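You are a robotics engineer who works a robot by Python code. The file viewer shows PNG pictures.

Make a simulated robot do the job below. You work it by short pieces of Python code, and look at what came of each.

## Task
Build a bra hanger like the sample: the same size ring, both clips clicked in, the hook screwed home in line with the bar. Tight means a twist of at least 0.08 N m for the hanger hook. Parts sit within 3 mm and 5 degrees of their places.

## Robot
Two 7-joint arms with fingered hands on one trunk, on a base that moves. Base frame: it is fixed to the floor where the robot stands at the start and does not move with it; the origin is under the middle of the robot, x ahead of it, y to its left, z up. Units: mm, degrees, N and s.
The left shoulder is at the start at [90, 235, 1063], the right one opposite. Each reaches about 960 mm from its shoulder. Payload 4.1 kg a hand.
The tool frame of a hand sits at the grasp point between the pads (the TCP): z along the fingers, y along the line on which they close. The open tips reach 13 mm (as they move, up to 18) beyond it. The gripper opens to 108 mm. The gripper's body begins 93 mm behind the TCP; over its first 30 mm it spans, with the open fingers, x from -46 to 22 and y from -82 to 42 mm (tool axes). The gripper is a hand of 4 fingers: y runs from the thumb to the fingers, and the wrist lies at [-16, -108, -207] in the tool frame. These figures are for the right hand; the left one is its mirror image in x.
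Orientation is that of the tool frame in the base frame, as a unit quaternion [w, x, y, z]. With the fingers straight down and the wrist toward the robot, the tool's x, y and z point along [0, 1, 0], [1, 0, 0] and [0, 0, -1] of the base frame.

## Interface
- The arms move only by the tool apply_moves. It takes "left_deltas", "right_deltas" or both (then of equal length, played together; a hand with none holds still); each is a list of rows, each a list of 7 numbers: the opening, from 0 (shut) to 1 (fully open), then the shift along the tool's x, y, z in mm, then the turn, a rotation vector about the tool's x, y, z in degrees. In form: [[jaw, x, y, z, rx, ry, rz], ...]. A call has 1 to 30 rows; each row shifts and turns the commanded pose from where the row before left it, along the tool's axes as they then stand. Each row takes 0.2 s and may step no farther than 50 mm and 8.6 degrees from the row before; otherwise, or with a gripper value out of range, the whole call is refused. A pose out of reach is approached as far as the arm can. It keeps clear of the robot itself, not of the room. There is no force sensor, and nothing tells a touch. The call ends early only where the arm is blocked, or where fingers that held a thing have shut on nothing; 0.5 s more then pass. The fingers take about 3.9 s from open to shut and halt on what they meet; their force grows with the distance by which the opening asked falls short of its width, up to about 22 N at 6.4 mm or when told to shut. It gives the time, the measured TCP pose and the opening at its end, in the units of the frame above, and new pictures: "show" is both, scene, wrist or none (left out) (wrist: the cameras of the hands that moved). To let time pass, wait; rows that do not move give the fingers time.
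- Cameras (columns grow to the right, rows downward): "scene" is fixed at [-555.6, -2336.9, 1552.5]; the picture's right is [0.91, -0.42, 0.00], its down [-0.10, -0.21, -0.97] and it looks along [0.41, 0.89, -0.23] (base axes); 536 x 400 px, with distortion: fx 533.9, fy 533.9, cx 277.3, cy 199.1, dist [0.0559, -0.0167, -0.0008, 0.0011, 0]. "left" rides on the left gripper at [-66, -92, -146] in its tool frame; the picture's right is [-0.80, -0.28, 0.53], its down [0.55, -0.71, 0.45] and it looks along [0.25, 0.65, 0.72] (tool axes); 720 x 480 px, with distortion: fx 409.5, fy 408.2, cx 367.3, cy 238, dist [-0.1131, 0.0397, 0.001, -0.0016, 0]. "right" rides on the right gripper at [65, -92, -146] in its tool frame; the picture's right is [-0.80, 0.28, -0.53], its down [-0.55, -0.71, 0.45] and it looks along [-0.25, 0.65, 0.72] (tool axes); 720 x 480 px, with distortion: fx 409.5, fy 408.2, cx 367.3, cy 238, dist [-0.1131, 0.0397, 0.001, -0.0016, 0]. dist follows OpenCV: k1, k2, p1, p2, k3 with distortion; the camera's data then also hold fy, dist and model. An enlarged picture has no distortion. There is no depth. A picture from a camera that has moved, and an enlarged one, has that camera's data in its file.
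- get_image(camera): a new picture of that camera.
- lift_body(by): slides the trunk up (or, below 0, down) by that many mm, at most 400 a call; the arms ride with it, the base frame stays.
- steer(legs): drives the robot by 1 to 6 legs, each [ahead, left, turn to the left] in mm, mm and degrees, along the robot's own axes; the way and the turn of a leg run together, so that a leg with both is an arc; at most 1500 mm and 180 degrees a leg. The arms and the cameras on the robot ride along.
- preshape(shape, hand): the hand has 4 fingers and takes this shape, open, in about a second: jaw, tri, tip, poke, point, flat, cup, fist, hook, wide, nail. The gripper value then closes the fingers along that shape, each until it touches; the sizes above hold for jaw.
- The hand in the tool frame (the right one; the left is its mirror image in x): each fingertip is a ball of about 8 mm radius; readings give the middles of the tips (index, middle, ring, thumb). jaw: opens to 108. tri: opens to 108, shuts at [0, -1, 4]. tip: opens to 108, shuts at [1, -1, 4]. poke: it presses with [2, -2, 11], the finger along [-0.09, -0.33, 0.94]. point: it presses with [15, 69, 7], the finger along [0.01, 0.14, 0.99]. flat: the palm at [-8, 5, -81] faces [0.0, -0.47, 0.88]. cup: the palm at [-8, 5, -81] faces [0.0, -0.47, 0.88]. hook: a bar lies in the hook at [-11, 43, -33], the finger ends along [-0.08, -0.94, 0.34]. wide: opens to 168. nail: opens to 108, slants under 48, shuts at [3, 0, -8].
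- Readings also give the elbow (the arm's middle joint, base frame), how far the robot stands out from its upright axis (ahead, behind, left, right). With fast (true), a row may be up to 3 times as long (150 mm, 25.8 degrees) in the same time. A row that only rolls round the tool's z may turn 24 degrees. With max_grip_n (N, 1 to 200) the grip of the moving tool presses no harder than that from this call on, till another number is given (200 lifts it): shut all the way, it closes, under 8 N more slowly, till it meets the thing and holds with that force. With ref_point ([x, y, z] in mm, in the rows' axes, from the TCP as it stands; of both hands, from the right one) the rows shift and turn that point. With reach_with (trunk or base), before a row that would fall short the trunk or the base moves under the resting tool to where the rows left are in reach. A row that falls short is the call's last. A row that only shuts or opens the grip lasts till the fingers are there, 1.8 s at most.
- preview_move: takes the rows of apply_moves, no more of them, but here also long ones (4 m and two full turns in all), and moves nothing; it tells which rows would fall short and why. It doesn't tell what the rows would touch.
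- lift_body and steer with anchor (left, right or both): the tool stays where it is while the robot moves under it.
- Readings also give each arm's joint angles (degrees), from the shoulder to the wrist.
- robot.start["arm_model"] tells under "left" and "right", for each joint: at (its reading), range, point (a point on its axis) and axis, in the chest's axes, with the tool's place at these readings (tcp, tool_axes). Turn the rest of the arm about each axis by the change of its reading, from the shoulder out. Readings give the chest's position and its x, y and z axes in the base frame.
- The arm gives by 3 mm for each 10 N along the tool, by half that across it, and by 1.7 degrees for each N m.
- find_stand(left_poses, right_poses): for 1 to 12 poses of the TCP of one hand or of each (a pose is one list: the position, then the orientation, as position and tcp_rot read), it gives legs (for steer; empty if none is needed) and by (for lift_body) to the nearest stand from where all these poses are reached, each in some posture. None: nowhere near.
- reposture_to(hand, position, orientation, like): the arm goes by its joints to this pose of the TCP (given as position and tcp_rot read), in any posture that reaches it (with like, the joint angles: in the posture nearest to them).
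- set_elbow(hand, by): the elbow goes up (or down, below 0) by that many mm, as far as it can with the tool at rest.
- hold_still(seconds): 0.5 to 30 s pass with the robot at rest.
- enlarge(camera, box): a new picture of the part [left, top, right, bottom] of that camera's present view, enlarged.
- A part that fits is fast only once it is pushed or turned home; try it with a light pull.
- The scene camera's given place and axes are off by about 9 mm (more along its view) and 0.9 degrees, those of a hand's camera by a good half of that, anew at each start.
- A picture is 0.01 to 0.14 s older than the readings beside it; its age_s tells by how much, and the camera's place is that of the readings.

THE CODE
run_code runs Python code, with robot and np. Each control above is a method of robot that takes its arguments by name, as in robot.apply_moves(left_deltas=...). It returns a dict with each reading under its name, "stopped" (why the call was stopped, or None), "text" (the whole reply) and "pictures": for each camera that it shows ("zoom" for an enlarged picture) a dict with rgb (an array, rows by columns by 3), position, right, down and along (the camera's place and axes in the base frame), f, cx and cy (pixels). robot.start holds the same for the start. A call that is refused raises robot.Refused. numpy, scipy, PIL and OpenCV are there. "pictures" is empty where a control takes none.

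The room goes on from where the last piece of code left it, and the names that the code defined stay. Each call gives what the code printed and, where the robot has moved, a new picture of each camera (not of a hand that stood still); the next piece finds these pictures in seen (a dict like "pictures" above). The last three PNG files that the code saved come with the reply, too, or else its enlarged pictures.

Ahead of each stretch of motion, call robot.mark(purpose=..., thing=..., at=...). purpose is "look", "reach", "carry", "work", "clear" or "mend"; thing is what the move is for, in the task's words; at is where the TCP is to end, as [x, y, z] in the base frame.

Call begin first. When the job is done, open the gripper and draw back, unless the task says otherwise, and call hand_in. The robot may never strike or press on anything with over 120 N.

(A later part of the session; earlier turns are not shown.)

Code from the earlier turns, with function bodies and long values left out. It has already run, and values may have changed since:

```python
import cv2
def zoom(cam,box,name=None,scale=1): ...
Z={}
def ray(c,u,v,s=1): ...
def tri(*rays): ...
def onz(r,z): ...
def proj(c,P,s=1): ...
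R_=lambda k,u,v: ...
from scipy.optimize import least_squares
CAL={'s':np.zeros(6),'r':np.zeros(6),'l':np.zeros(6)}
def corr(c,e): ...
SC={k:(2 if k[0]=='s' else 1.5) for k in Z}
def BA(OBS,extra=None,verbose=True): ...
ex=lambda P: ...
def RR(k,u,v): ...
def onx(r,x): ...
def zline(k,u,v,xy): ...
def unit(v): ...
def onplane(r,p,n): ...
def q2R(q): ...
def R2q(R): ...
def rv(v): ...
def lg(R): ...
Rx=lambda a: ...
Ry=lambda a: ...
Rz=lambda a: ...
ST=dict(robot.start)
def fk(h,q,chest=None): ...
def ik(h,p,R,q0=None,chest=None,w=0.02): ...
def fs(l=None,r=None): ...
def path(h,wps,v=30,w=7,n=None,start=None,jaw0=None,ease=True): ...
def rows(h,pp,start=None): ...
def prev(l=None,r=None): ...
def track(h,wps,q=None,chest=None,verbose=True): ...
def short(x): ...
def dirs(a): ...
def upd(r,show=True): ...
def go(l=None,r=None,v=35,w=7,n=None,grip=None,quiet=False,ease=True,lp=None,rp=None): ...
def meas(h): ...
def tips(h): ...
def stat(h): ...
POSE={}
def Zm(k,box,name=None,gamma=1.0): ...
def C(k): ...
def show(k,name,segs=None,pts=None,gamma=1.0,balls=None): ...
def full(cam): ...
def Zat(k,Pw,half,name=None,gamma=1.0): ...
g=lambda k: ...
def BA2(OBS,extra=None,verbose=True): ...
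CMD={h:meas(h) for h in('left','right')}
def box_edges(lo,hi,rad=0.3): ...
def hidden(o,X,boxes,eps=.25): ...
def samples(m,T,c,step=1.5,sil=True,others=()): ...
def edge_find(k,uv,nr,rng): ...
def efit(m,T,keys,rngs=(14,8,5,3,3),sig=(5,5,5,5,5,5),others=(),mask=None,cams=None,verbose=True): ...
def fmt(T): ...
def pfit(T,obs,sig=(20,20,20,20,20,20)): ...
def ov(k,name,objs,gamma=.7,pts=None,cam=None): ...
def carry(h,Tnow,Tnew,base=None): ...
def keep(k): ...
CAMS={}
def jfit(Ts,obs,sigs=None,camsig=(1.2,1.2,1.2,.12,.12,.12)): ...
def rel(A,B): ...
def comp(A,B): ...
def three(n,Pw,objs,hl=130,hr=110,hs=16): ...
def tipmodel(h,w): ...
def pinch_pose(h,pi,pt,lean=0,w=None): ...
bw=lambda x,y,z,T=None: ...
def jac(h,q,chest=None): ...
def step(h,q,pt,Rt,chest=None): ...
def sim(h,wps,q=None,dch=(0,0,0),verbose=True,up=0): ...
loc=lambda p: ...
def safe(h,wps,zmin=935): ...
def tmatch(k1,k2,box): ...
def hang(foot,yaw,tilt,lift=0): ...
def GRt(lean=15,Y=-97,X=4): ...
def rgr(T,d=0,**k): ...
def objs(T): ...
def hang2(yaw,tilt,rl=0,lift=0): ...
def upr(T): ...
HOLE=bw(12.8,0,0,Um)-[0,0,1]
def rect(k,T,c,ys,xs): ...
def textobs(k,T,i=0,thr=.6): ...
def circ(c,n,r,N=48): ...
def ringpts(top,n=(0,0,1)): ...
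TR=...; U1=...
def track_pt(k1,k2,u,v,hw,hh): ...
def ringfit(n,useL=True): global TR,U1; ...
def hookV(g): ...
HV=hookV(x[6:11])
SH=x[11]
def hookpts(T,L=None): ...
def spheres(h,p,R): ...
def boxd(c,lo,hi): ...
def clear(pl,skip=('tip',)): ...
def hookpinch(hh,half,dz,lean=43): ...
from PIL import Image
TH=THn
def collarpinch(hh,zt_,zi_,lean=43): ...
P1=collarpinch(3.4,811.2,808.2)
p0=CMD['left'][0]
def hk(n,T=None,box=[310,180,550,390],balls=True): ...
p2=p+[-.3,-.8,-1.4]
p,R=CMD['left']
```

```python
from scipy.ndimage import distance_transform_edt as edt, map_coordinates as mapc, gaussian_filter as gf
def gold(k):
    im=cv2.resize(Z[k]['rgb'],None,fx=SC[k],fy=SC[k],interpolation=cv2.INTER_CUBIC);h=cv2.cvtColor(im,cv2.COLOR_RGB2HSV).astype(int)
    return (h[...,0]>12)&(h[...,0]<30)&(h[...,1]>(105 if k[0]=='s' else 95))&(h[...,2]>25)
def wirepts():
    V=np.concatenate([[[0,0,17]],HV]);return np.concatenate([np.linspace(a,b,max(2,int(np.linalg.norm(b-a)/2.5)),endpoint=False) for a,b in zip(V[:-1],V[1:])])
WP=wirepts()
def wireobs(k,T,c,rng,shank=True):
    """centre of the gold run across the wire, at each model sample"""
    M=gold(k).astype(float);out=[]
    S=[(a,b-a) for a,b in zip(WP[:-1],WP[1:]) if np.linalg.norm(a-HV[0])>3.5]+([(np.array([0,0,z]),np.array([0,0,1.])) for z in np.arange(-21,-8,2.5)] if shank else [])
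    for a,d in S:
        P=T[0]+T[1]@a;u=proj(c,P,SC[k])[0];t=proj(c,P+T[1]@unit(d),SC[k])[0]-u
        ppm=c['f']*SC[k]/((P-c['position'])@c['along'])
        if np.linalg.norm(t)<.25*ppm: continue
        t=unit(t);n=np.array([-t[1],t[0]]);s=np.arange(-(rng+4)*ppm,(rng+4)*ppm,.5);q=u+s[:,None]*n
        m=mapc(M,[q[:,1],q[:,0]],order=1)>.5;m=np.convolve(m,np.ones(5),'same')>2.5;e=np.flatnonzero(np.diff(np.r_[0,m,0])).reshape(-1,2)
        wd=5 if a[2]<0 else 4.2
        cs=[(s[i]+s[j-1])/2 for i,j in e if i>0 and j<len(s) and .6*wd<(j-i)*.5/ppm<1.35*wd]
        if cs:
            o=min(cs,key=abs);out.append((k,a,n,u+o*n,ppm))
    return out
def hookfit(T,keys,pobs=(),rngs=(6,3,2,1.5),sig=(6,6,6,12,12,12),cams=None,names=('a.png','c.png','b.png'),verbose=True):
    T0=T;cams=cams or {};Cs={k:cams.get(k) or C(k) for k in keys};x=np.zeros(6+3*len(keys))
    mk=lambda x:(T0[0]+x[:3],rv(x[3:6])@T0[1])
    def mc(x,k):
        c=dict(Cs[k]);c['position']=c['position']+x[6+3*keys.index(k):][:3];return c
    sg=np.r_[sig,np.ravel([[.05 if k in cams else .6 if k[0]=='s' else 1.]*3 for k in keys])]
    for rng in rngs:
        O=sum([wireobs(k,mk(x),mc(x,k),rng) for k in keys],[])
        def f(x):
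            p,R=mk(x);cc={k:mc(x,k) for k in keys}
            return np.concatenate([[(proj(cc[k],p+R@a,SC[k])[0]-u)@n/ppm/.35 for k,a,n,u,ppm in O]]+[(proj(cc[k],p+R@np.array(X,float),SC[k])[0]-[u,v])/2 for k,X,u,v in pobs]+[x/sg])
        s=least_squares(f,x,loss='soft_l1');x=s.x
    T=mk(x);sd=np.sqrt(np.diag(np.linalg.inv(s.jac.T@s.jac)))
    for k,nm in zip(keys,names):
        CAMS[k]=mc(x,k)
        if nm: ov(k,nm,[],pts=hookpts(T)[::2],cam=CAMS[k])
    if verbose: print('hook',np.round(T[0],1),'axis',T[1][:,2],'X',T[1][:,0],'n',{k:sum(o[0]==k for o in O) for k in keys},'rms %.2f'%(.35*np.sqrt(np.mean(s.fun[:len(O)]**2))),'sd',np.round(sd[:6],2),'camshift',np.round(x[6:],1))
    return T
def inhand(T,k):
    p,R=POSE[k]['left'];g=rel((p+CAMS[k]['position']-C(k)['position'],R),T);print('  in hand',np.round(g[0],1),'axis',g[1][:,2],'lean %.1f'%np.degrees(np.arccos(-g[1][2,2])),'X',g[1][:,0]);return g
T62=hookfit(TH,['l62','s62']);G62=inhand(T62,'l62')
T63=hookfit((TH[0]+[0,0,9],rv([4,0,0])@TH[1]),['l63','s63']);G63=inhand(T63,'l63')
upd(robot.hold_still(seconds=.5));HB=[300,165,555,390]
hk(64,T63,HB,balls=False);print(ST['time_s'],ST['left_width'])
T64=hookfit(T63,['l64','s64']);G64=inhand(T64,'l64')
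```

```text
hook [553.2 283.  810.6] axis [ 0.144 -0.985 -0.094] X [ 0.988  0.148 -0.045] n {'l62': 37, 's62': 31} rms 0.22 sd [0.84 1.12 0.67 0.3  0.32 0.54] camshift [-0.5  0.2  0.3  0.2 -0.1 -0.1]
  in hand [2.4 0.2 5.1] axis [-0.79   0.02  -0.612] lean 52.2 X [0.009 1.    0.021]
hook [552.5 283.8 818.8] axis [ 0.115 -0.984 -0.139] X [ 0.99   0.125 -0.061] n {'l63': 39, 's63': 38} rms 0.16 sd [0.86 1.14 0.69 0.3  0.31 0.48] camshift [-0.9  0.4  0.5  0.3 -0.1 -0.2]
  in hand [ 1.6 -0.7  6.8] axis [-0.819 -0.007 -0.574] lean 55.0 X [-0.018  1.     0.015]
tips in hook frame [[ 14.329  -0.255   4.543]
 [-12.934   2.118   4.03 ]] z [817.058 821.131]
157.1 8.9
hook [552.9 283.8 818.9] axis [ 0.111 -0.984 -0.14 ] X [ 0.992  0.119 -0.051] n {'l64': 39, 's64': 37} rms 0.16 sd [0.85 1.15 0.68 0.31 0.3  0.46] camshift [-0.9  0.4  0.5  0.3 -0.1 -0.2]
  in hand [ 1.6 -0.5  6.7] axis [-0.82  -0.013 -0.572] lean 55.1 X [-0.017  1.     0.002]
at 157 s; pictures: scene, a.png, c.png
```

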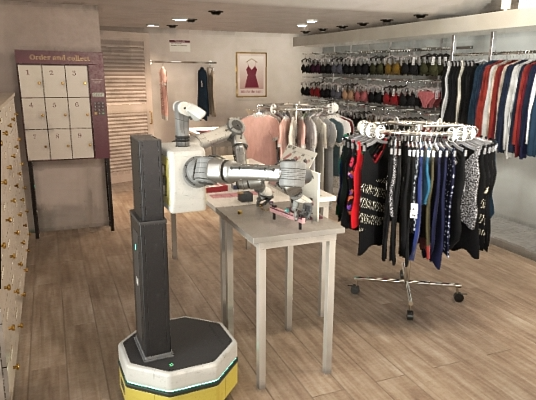

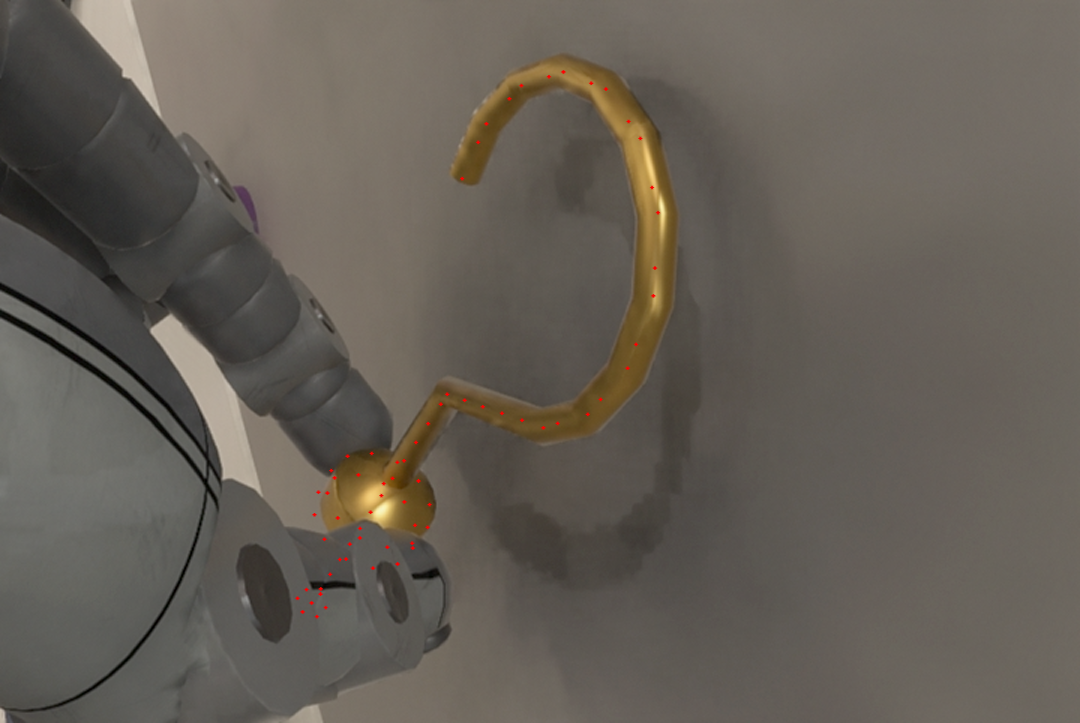

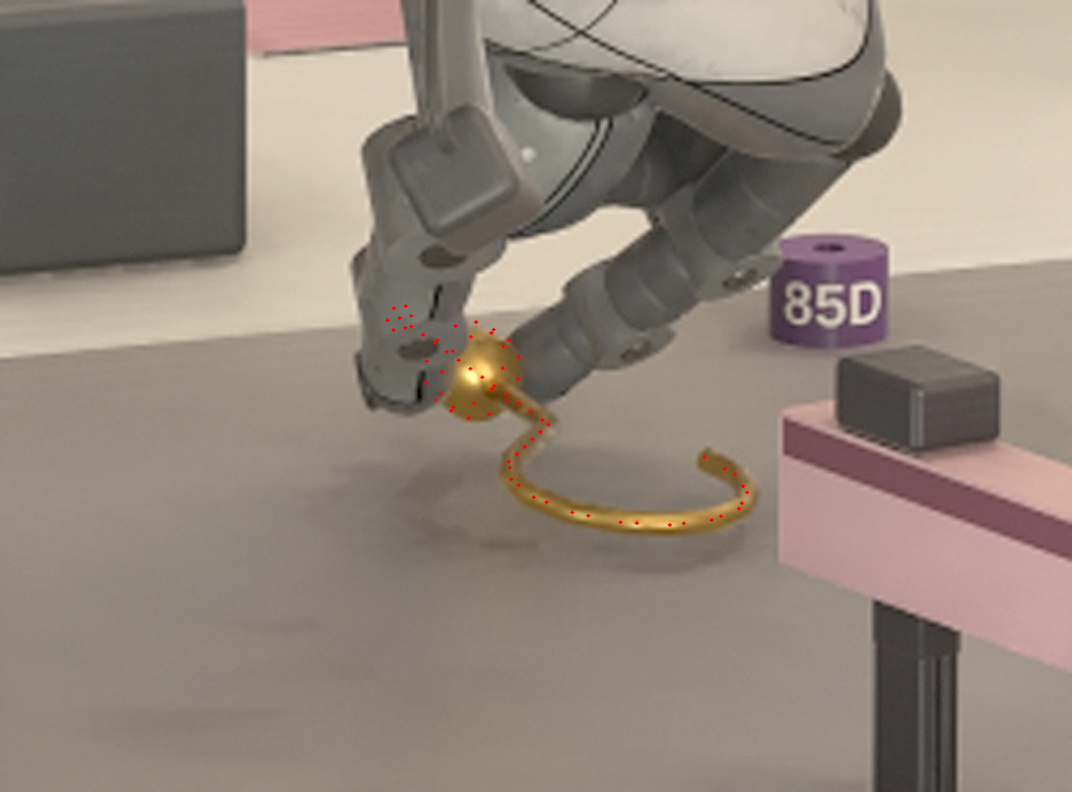

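```python
GH=rel(CMD['left'],T64)   # hook in commanded tool frame
def hpose(tipP,yaw,G=None):
    G=G or GH;Rh=Rz(yaw);o=np.array(tipP,float)+[0,0,SH];R=Rh@G[1].T
    return o-R@G[0],R
for y0 in(0,15,30,45):
    A=hpose(TR[0]+[0,0,10],y0);p,R=CMD['left']
    wps=[(p+[0,-15,50],R@rv(.15*lg(R.T@A[1])),0),((p+A[0])/2+[0,0,55],R@rv(.6*lg(R.T@A[1])),0),(A[0],A[1],0)]
    tw=[hpose(HOLE,y)+(0,) for y in np.arange(y0,-76,-15)]
    print('== yaw',y0);sim('left',wps+tw[:1]+tw[-3:]) if y0!=15 else sim('left',wps+tw)
    print(short(prev(l=wps+tw)));print(clear(path('left',wps+tw[:1])),[clear([t])['sample'][0] for t in tw])
```

```text
== yaw 0
left start [  99.   47. -128.  129.   49.  -92.  104.] elbow [ 435.  381. 1227.]
  [553. 262. 871.] [ 103.   59. -123.  135.   49.  -82.  102.] err 0 elbow [ 391.  438. 1265.] min z 1234 wrist [ 465.  168. 1067.]
  [551. 109. 926.] [  96.   67. -106.  138.   42.  -56.  119.] err 0 elbow [ 360.  486. 1243.] min z 1243 wrist [ 450.  177. 1126.]
  [550. -58. 922.] [ 67.  51. -87. 127.   3. -44. 149.] err 0 elbow [ 397.  454. 1062.] min z 1062 wrist [ 442.  121. 1028.]
  [551. -58. 895.] [ 63.  50. -88. 125.  -0. -43. 149.] err 0 elbow [ 393.  452. 1040.] min z 1040 wrist [ 443.  120. 1001.]
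  [553. -59. 895.] [  84.   47. -107.   96.   11.   24.  132.] err 0 elbow [ 436.  403. 1141.] min z 1046 wrist [ 603.  144. 1001.]
  [554. -59. 895.] [  88.   40. -113.   82.    9.   45.  130.] err 0 elbow [ 456.  355. 1149.] min z 1144 wrist [ 655.  123. 1001.]
  [555. -60. 895.] [  89.   31. -116.   67.    7.   65.  127.] err 0 elbow [ 470.  298. 1140.] min z 1140 wrist [ 699.   90. 1001.]
every row is in reach
{'sample': (66, 'knuck', 0), 'right': (79, 'tip', 15), 'hanger': (13, 'pip', 15), 'table': (48, 'pip', 0)} [74, 55, 39, 21, -31, -62]
== yaw 15
left start [  99.   47. -128.  129.   49.  -92.  104.] elbow [ 435.  381. 1227.]
  [553. 262. 871.] [ 103.   58. -123.  135.   49.  -84.  105.] err 0 elbow [ 394.  435. 1262.] min z 1234 wrist [ 463.  164. 1064.]
  [551. 109. 926.] [  96.   64. -107.  141.   38.  -67.  131.] err 0 elbow [ 374.  473. 1239.] min z 1239 wrist [ 429.  158. 1120.]
  [549. -58. 922.] [ 72.  47. -95. 132.  -1. -66. 165.] err 0 elbow [ 422.  420. 1077.] min z 1077 wrist [ 398.   86. 1028.]
  [550. -59. 895.] [ 69.  45. -96. 129.  -5. -65. 165.] err 0 elbow [ 419.  418. 1057.] min z 1057 wrist [ 400.   86. 1001.]
  [551. -58. 895.] [ 71.  51. -96. 124.  -6. -41. 160.] err 0 elbow [ 406.  446. 1078.] min z 1061 wrist [ 443.  120. 1001.]
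  [552. -58. 895.] [ 72.  53. -96. 116.  -6. -17. 155.] err 0 elbow [ 403.  454. 1093.] min z 1081 wrist [ 494.  142. 1001.]
  [553. -58. 895.] [ 75.  52. -98. 105.  -5.   5. 149.] err 0 elbow [ 413.  441. 1106.] min z 1096 wrist [ 548.  150. 1001.]
  [553. -59. 895.] [  79.   47. -100.   93.   -4.   26.  144.] err 0 elbow [ 431.  411. 1114.] min z 1108 wrist [ 603.  144. 1001.]
  [554. -59. 895.] [  82.   40. -103.   80.   -4.   46.  139.] err 0 elbow [ 451.  367. 1116.] min z 1115 wrist [ 655.  123. 1001.]
  [555. -60. 895.] [  84.   32. -106.   64.   -4.   66.  134.] err 0 elbow [ 467.  310. 1110.] min z 1110 wrist [ 699.   90. 1001.]
every row is in reach
{'sample': (66, 'knuck', 0), 'right': (79, 'tip', 15), 'hanger': (6, 'pip', 15), 'table': (48, 'pip', 0)} [94, 74, 55, 39, 21, -31, -62]
== yaw 30
left start [  99.   47. -128.  129.   49.  -92.  104.] elbow [ 435.  381. 1227.]
  [553. 262. 871.] [ 103.   57. -123.  135.   49.  -86.  108.] err 0 elbow [ 398.  431. 1260.] min z 1233 wrist [ 461.  160. 1060.]
  [551. 109. 926.] [  98.   60. -109.  142.   37.  -77.  143.] err 2 elbow [ 392.  448. 1244.] min z 1242 wrist [ 415.  133. 1114.]
  [548. -59. 922.] [ 71.  38. -93. 133.   2. -90. 170.] err 1 elbow [ 439.  371. 1048.] min z 1048 wrist [ 365.   42. 1028.]
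  [549. -59. 895.] [ 68.  37. -95. 131.  -2. -88. 170.] err 0 elbow [ 433.  372. 1027.] min z 1027 wrist [ 367.   42. 1001.]
  [553. -59. 895.] [  79.   47. -100.   93.   -4.   26.  144.] err 0 elbow [ 431.  411. 1115.] min z 1034 wrist [ 603.  144. 1001.]
  [554. -59. 895.] [  82.   40. -103.   80.   -4.   46.  139.] err 0 elbow [ 451.  366. 1117.] min z 1116 wrist [ 655.  123. 1001.]
  [555. -60. 895.] [  84.   32. -106.   64.   -4.   66.  134.] err 0 elbow [ 467.  309. 1111.] min z 1111 wrist [ 699.   90. 1001.]
every row is in reach
{'sample': (66, 'knuck', 0), 'right': (77, 'cam', 16), 'hanger': (0, 'pip', 16), 'table': (48, 'pip', 0)} [108, 94, 74, 55, 39, 21, -31, -62]
== yaw 45
left start [  99.   47. -128.  129.   49.  -92.  104.] elbow [ 435.  381. 1227.]
  [553. 262. 871.] [ 102.   56. -123.  135.   49.  -88.  110.] err 0 elbow [ 402.  426. 1258.] min z 1233 wrist [ 459.  155. 1057.]
  [550. 109. 926.] [  98.   54. -107.  142.   41.  -88.  152.] err 4 elbow [ 413.  419. 1237.] min z 1237 wrist [ 406.  103. 1107.]
  [548. -59. 922.] [  65.   27.  -87.  130.    3. -111.  170.] err 4 elbow [438. 314. 989.] min z 989 wrist [ 345.   -9. 1028.]
  [549. -60. 895.] [  62.   27.  -88.  128.   -1. -109.  170.] err 0 elbow [429. 316. 971.] min z 971 wrist [ 346.  -10. 1001.]
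  [553. -59. 895.] [  82.   47. -104.   95.    4.   25.  138.] err 0 elbow [ 434.  407. 1129.] min z 977 wrist [ 603.  144. 1001.]
  [554. -59. 895.] [  85.   40. -108.   81.    3.   45.  134.] err 0 elbow [ 454.  361. 1134.] min z 1131 wrist [ 655.  123. 1001.]
  [555. -60. 895.] [  87.   31. -111.   66.    2.   65.  131.] err 0 elbow [ 469.  304. 1127.] min z 1127 wrist [ 699.   90. 1001.]
every row is in reach
{'sample': (66, 'knuck', 0), 'right': (47, 'cam', 16), 'hanger': (0, 'pip', 16), 'table': (48, 'pip', 0)} [122, 108, 94, 74, 55, 39, 21, -31, -62]
at 157 s; pictures: scene
```

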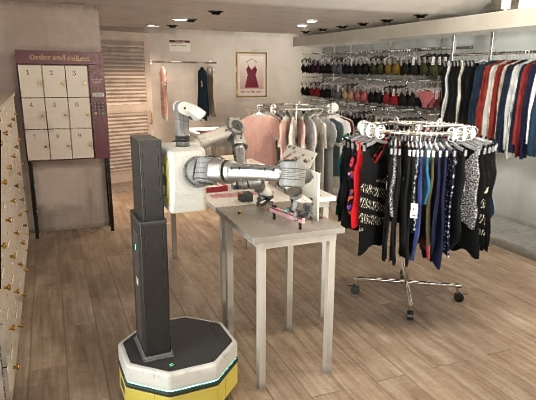

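```python
Y0=5
A=hpose(TR[0]+[0,0,10],Y0);p,R=CMD['left'];d=lg(R.T@A[1])
wps=[(p+[0,-12,45],R@rv(.12*d),0),((p+A[0])/2+[0,0,58],R@rv(.62*d),0),(A[0]+[0,45,10],R@rv(.95*d),0),(A[0],A[1],0,18)]
pl=path('left',wps,v=28,w=6.5);print(len(pl),clear(pl),safe('left',wps))
print([np.round(bw(0,0,-SH,comp(a[:2],GH))).tolist() for a in pl])
robot.mark(purpose='carry',thing='hanger hook',at=[float(x) for x in hpose(HOLE,Y0)[0]])
go(lp=pl)
Tg=comp(CMD['left'],GH)
def look(n,T,hl=140,hr=120,hs=16):
    n=str(n);Zat('l'+n,bw(0,0,12,T),hl);Zat('r'+n,bw(0,0,-10,T),hr);Zat('s'+n,bw(0,0,-10,T),hs);keep('lf');keep('rf')
    for c,f in zip('lrs',('a.png','b.png','c.png')): ov(c+n,f,[],pts=hookpts(T)[::4])
look(65,Tg,190,150)
```

```text
18 {'sample': (66, 'knuck', 0), 'right': (84, 'tip', 17), 'hanger': (32, 'pip', 17), 'table': (48, 'pip', 0)} True
[[550.0, 305.0, 835.0], [550.0, 298.0, 857.0], [550.0, 287.0, 868.0], [550.0, 271.0, 877.0], [550.0, 251.0, 885.0], [550.0, 228.0, 892.0], [550.0, 202.0, 898.0], [550.0, 176.0, 901.0], [550.0, 149.0, 903.0], [550.0, 123.0, 903.0], [550.0, 96.0, 902.0], [550.0, 67.0, 902.0], [550.0, 38.0, 901.0], [550.0, 10.0, 901.0], [550.0, -15.0, 901.0], [550.0, -35.0, 899.0], [550.0, -53.0, 894.0], [550.0, -61.0, 891.0]]
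t 161.2 left pos [548.6 -55.6 920.5] err [-0.821  2.408 -1.102] rot err [0.1, -0.2, 0.28] w 7.4 
  q [65.3, 49.8, -86.6, 130.2, 1.6, -52.9, 151.2] elbow [400.4, 447.9, 1048.7] chest [4.0, -1.5, 1118.6] 
  tips [[-1.9, 12.6, 4.6], [8.7, -3.7, -57.9], [26.6, -5.7, -67.6], [0.2, -14.2, 4.0]]
at 161 s; pictures: scene, left, a.png, b.png, c.png
```

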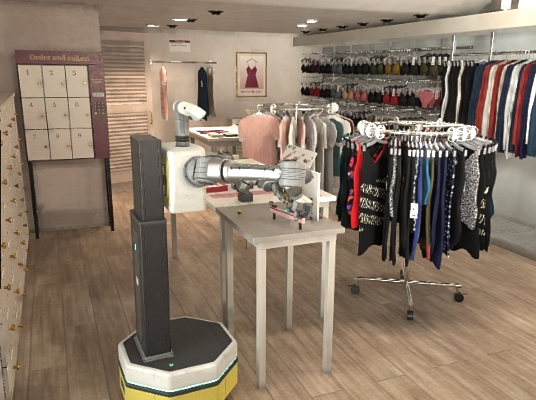

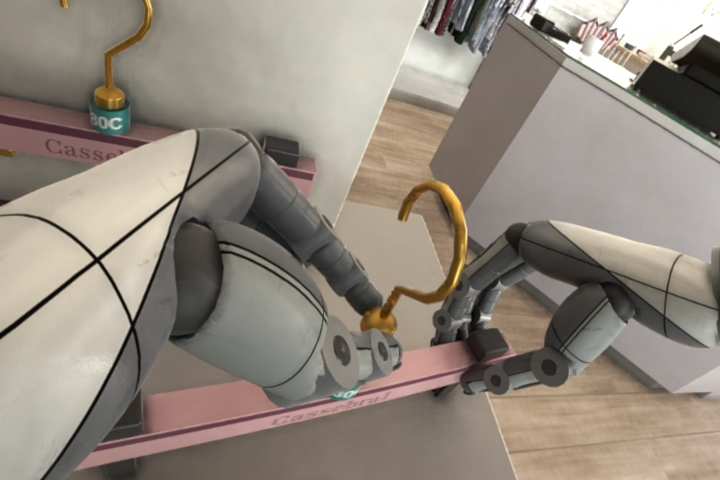

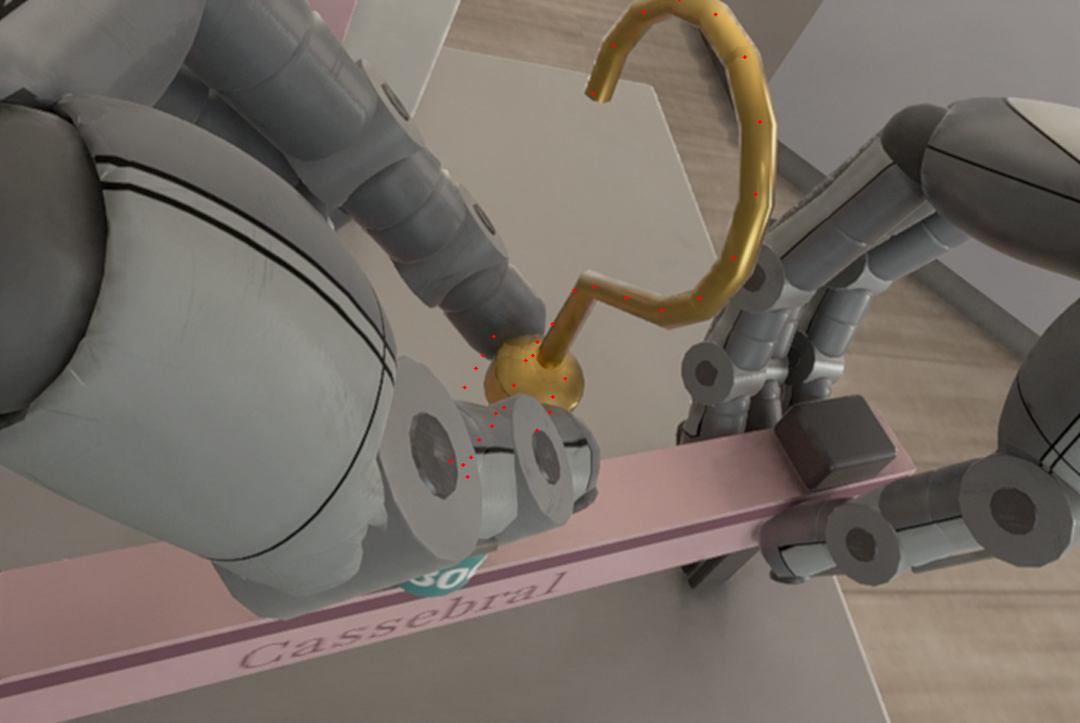

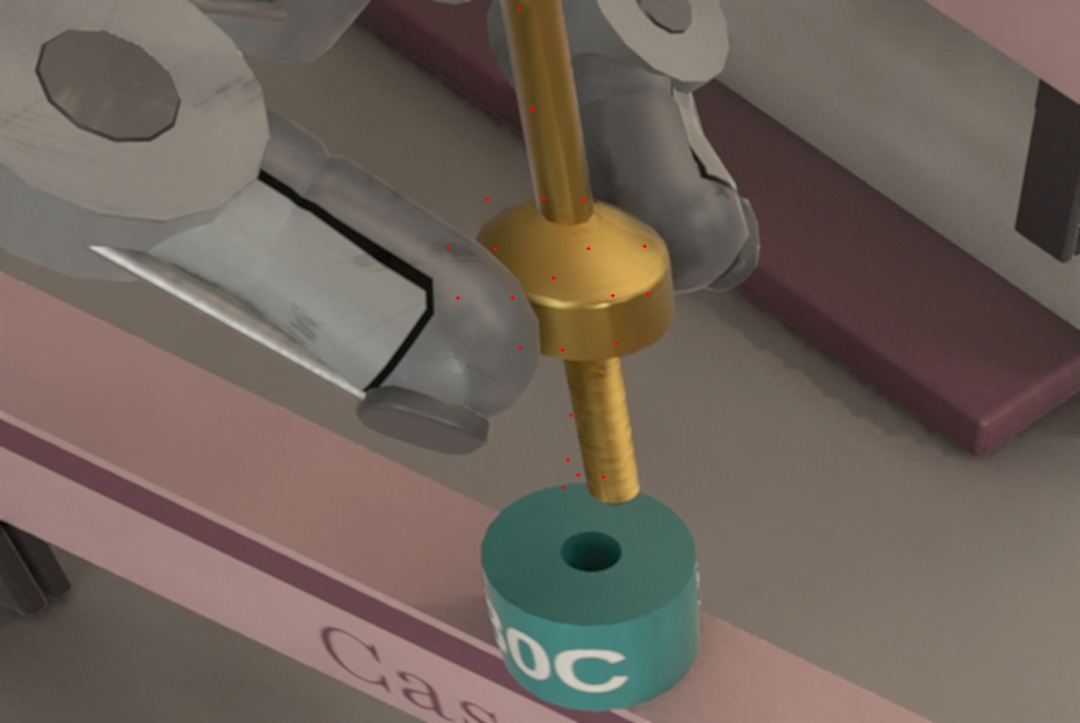

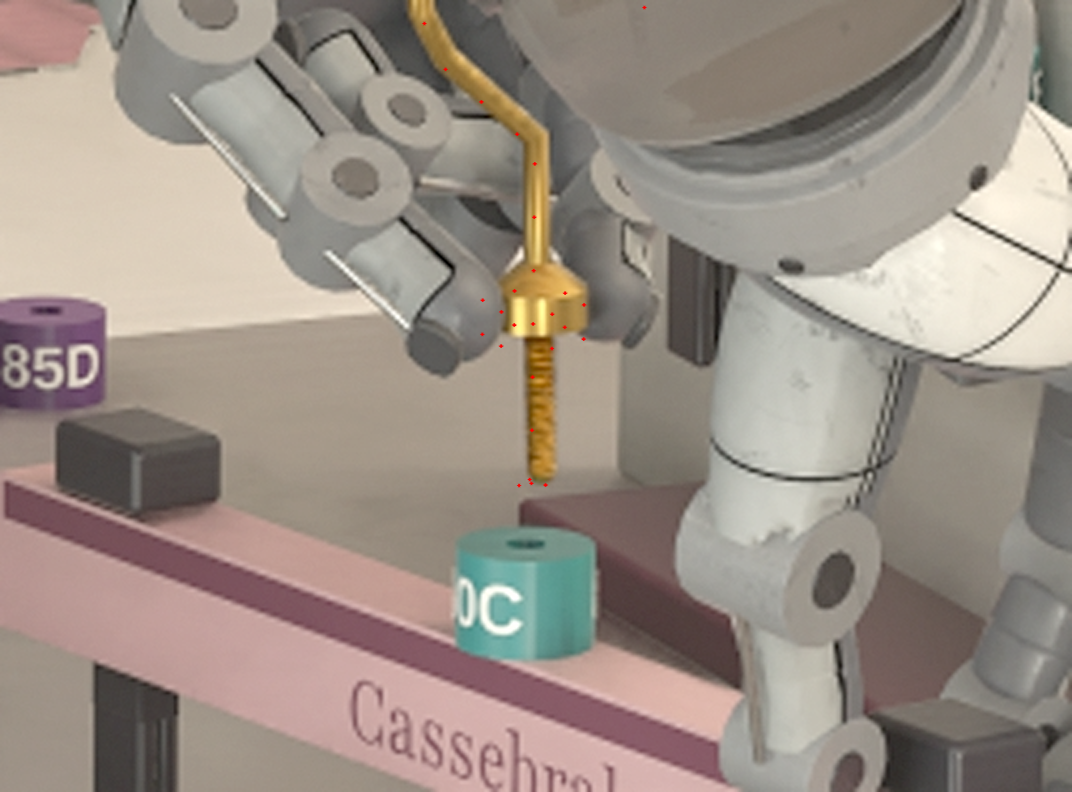

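```python
Zm('r66',[0,0,345,230]);Zm('l66',[270,160,600,440])
for k,f in(('r66','b.png'),('l66','a.png')): show(k,f,gamma=.7)
print(C('r65')['position'],C('l65')['position'],ST['time_s'])
def crop(k,cx,cy,hw,hh,f,name,gamma=.7):
    s=SC[k];im=cv2.resize((255*(Z[k]['rgb']/255.)**gamma).astype(np.uint8),None,fx=s,fy=s,interpolation=cv2.INTER_CUBIC)[cy-hh:cy+hh,cx-hw:cx+hw]
    im=cv2.resize(im,None,fx=f,fy=f,interpolation=cv2.INTER_CUBIC)
    if name: Image.fromarray(im).save(name)
    return im
Image.fromarray(np.hstack([crop('r65',600,520,60,80,4,None),crop('s65',540,520,60,80,4,None)])).save('c.png')
```

```text
[ 475.907 -152.042 1009.64 ] [ 452.722   15.871 1059.991] 161.2
at 161 s; pictures: b.png, a.png, c.png
```

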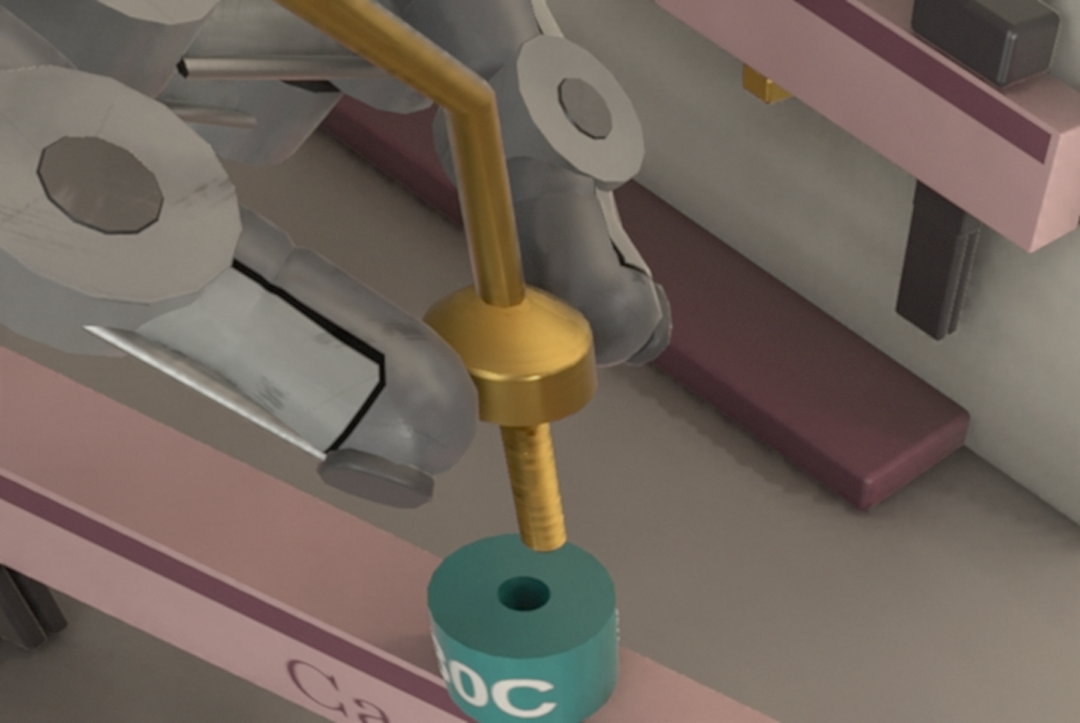

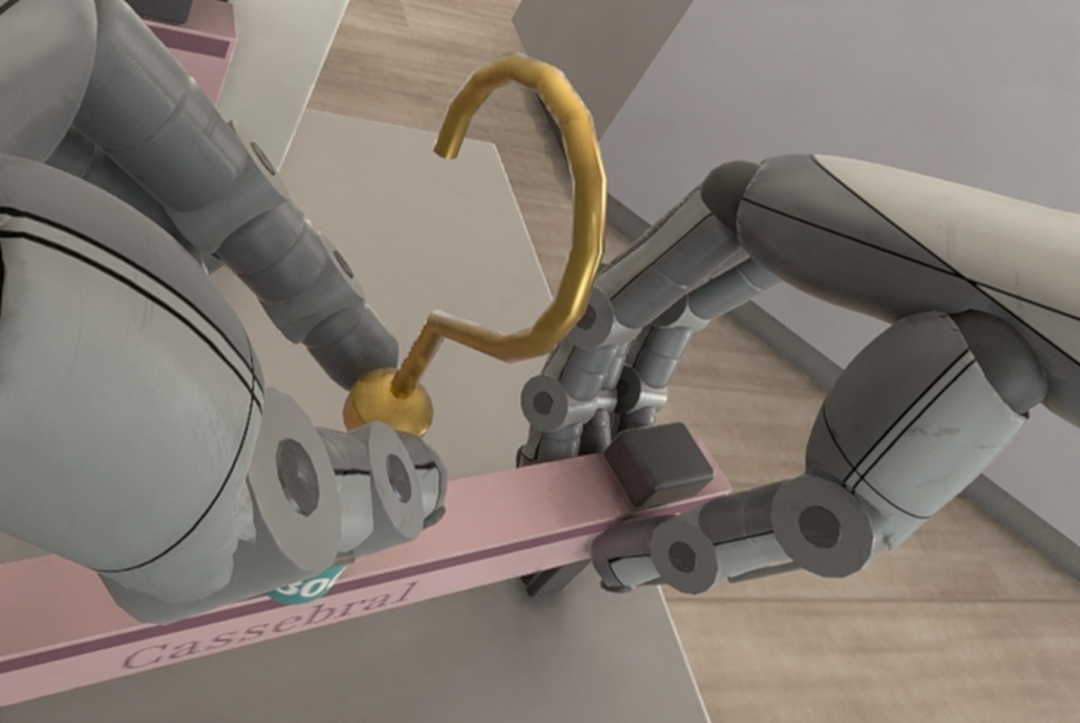

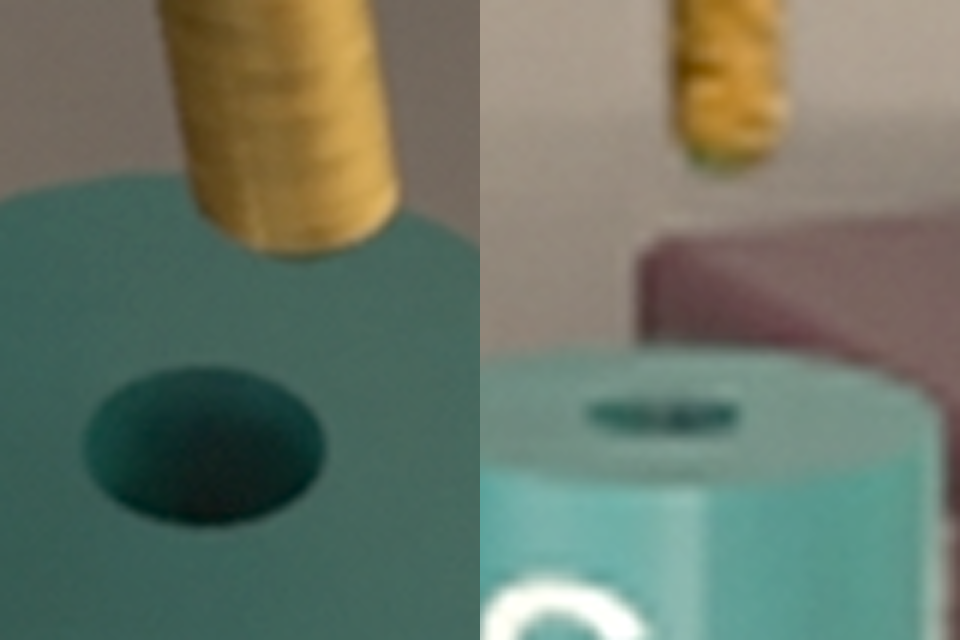

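```python
ob=textobs('r65',U1)+textobs('rf',U1)+textobs('s65',U1)+textobs('l65',U1)+textobs('l66',U1)
ob+=[(1,'r65',(0,0,0),591.2,551.7),(1,'s65',(0,0,0),525.8,544),(1,'r66',(0,0,0),524,594)]
U2,TR2=jfit([U1,TR],ob,sigs=[(3,3,1,.2,.2,.5),(20,20,20,.1,.1,.1)])
print('hole',bw(12.8,0,0,U2),'ring',TR2[0])
for nm,a,b in(('rim',('r65',613.7,488),('s65',542,474.5)),('base',('r65',580,301),('s65',541,326)),('up',('r65',573,250),('s65',541,293)),('bend',('r66',470,103),('s65',536,137))):
    print(nm,tri(*[ray(CAMS[k],u,v,SC[k]) for k,u,v in(a,b)]))
print('bend3',tri(*[ray(CAMS[k],u,v,SC[k]) for k,u,v in(('r66',470,103),('s65',536,137),('l66',437,322))]))
T65=hookfit(Tg,['l66','s65','r66'],cams={k:CAMS[k] for k in('l66','s65','r66')})
```

```text
r65 [18]; rf [18, -18]; s65 [18, 0, -18]; l65 [18, -18]; l66 [18, -18]; res [] rms 0.26
p [549.96, -62.49, 853.29] yaw,pitch,roll [-87.15, -89.94, 97.71]
p [548.75, -62.49, 881.64] yaw,pitch,roll [0.0, 0.0, 0.0]
rel p [28.34, 0.25, 1.18] yaw,pitch,roll [-89.98, 79.44, -90.05] sd [0.47, 0.43, 0.48, 0.19, 0.22, 0.36]
hole [549.963 -62.504 866.092] ring [548.754 -62.49  881.636]
rim (array([549.915, -65.711, 893.526]), array([0.114, 0.114]))
base (array([550.131, -63.851, 916.889]), array([0.355, 0.355]))
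up (array([550.419, -63.258, 922.044]), array([0.299, 0.299]))
bend (array([548.387, -64.486, 947.259]), array([0.644, 0.644]))
bend3 (array([549.777, -62.144, 946.116]), array([0.741, 0.918, 0.289]))
hook [550.1 -63.9 915.6] axis [-0.006  0.051  0.999] X [0.996 0.091 0.002] n {'l66': 39, 's65': 21, 'r66': 14} rms 0.37 sd [0.16 0.22 0.22 0.25 0.23 0.43] camshift [ 0.  -0.   0.  -0.1  0.  -0.1  0.  -0.   0. ]
at 161 s; pictures: a.png, c.png, b.png
```

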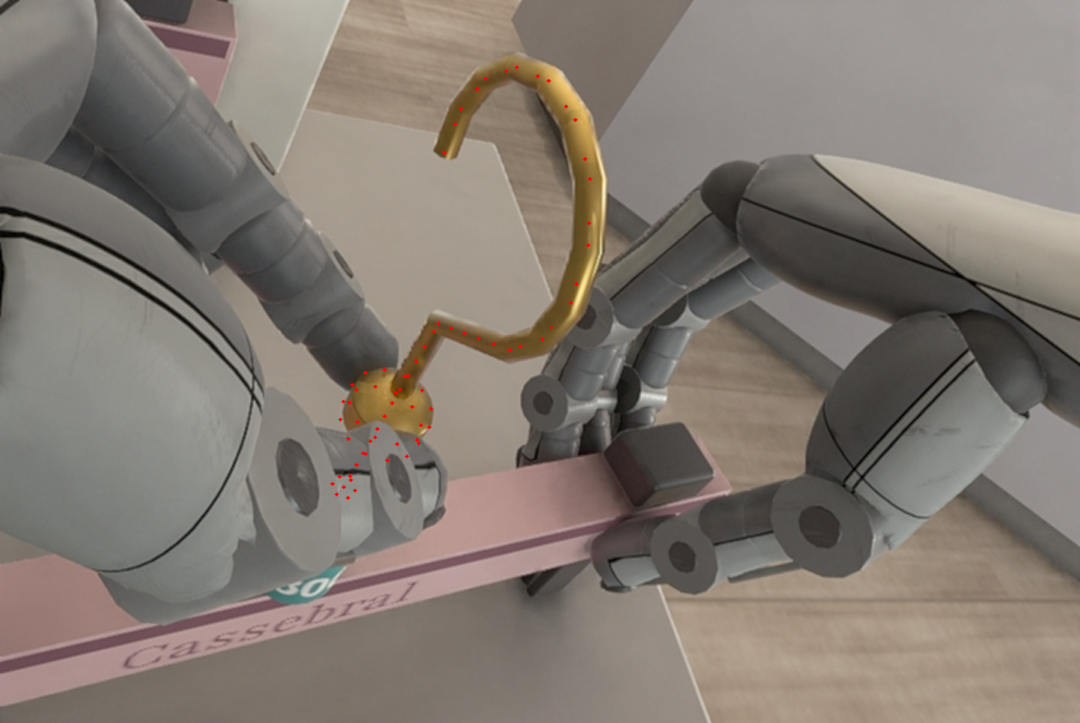

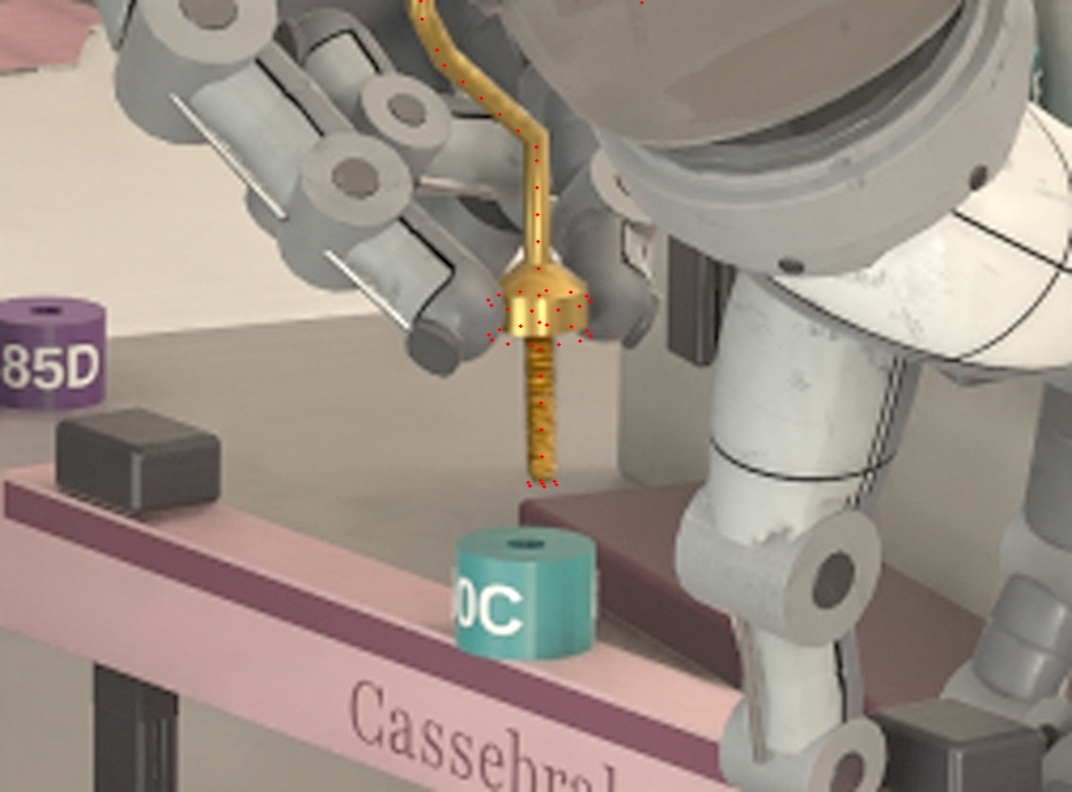

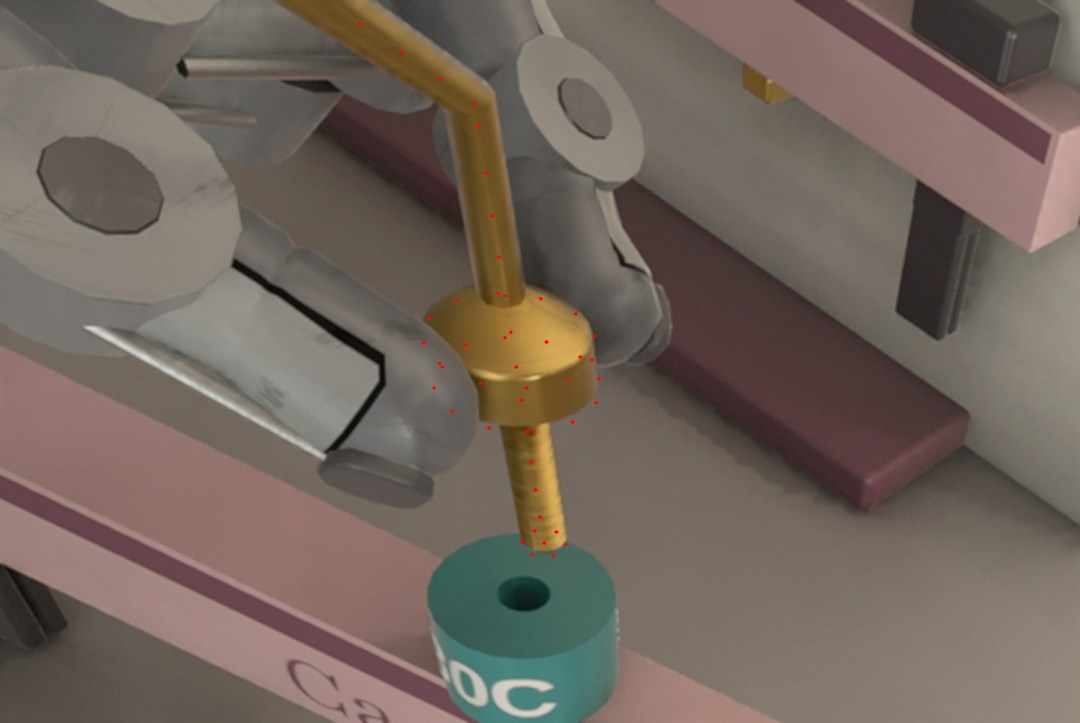

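```python
U1,TR=U2,TR2;HOLE=bw(12.8,0,0,U1)
Tn=(T65[0]+[-.15,-.3,.3],T65[1]);GH=rel(CMD['left'],Tn)
A=hpose([549.0,-62.5,884.3],Y0);print(A[0]-CMD['left'][0])
go(l=[A+(0,)],n=3)
RB=[75,85,255,205];
def look2(n,T):
    n=str(n);Zm('l'+n,[270,160,600,440]);Zm('r'+n,[0,50,345,290]);Zm('s'+n,SB);keep('lf');keep('rf')
u=proj(corr(full('scene'),CAL['s']),TR[0]+[0,0,15])[0];SB=[u[0]-16,u[1]-12,u[0]+16,u[1]+12]
def fitall(n,Tg,ring=True,useL=True):
    global U1,TR,HOLE
    n=str(n);ob=textobs('r'+n,U1)+textobs('rf',U1)+textobs('s'+n,U1)+(textobs('l'+n,U1) if useL else [])
    U1,=jfit([U1],ob,sigs=[(1.5,1.5,.5,.2,.2,.5)]);HOLE=bw(12.8,0,0,U1)
    ks=['l'+n,'s'+n,'r'+n]
    T=hookfit(Tg,ks,cams={k:CAMS[k] for k in ks if k in CAMS},rngs=(3,2,1.5),names=(None,None,None))
    for k,f in zip(ks,('a.png','c.png','b.png')): ov(k,f,[],pts=list(hookpts(T)[::4])+list(circ(HOLE+[0,0,15.7],np.array([0,0,1.]),11,24)),cam=CAMS[k])
    print('HOLE',HOLE,'tip-HOLE',bw(0,0,-SH,T)-HOLE,'yaw %.1f'%np.degrees(np.arctan2(T[1][1,0],T[1][0,0])));return T
Tg=comp(CMD['left'],GH);look2(67,Tg);T67=fitall(67,Tg)
```

```text
[-0.919  1.392 -7.585]
t 162.3 left pos [549.5 -55.5 913.7] err [ 0.999  1.117 -0.317] rot err [0.2, -0.46, 0.21] w 7.3 
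  q [67.0, 49.7, -88.0, 130.3, 3.9, -54.0, 149.3] elbow [403.9, 446.4, 1058.3] chest [4.0, -1.4, 1118.6] 
  tips [[-1.9, 12.6, 4.6], [8.7, -3.7, -57.9], [26.6, -5.7, -67.6], [0.2, -14.2, 4.0]]
r67 [18, 0, -18]; rf [18, -18]; s67 [18, 0, -18]; l67 [18, -18]; res [] rms 0.27
p [549.83, -62.38, 853.3] yaw,pitch,roll [-90.36, -89.96, 100.91]
hook [550.4 -62.  908.5] axis [-0.004 -0.005  1.   ] X [0.996 0.086 0.004] n {'l67': 39, 's67': 20, 'r67': 10} rms 0.28 sd [0.17 0.22 0.24 0.25 0.23 0.41] camshift [ 0.  -0.   0.  -0.1  0.  -0.   0.  -0.  -0. ]
HOLE [549.826 -62.39  866.099] tip-HOLE [ 0.643  0.533 18.75 ] yaw 4.9
at 162 s; pictures: scene, left, a.png, c.png, b.png
```

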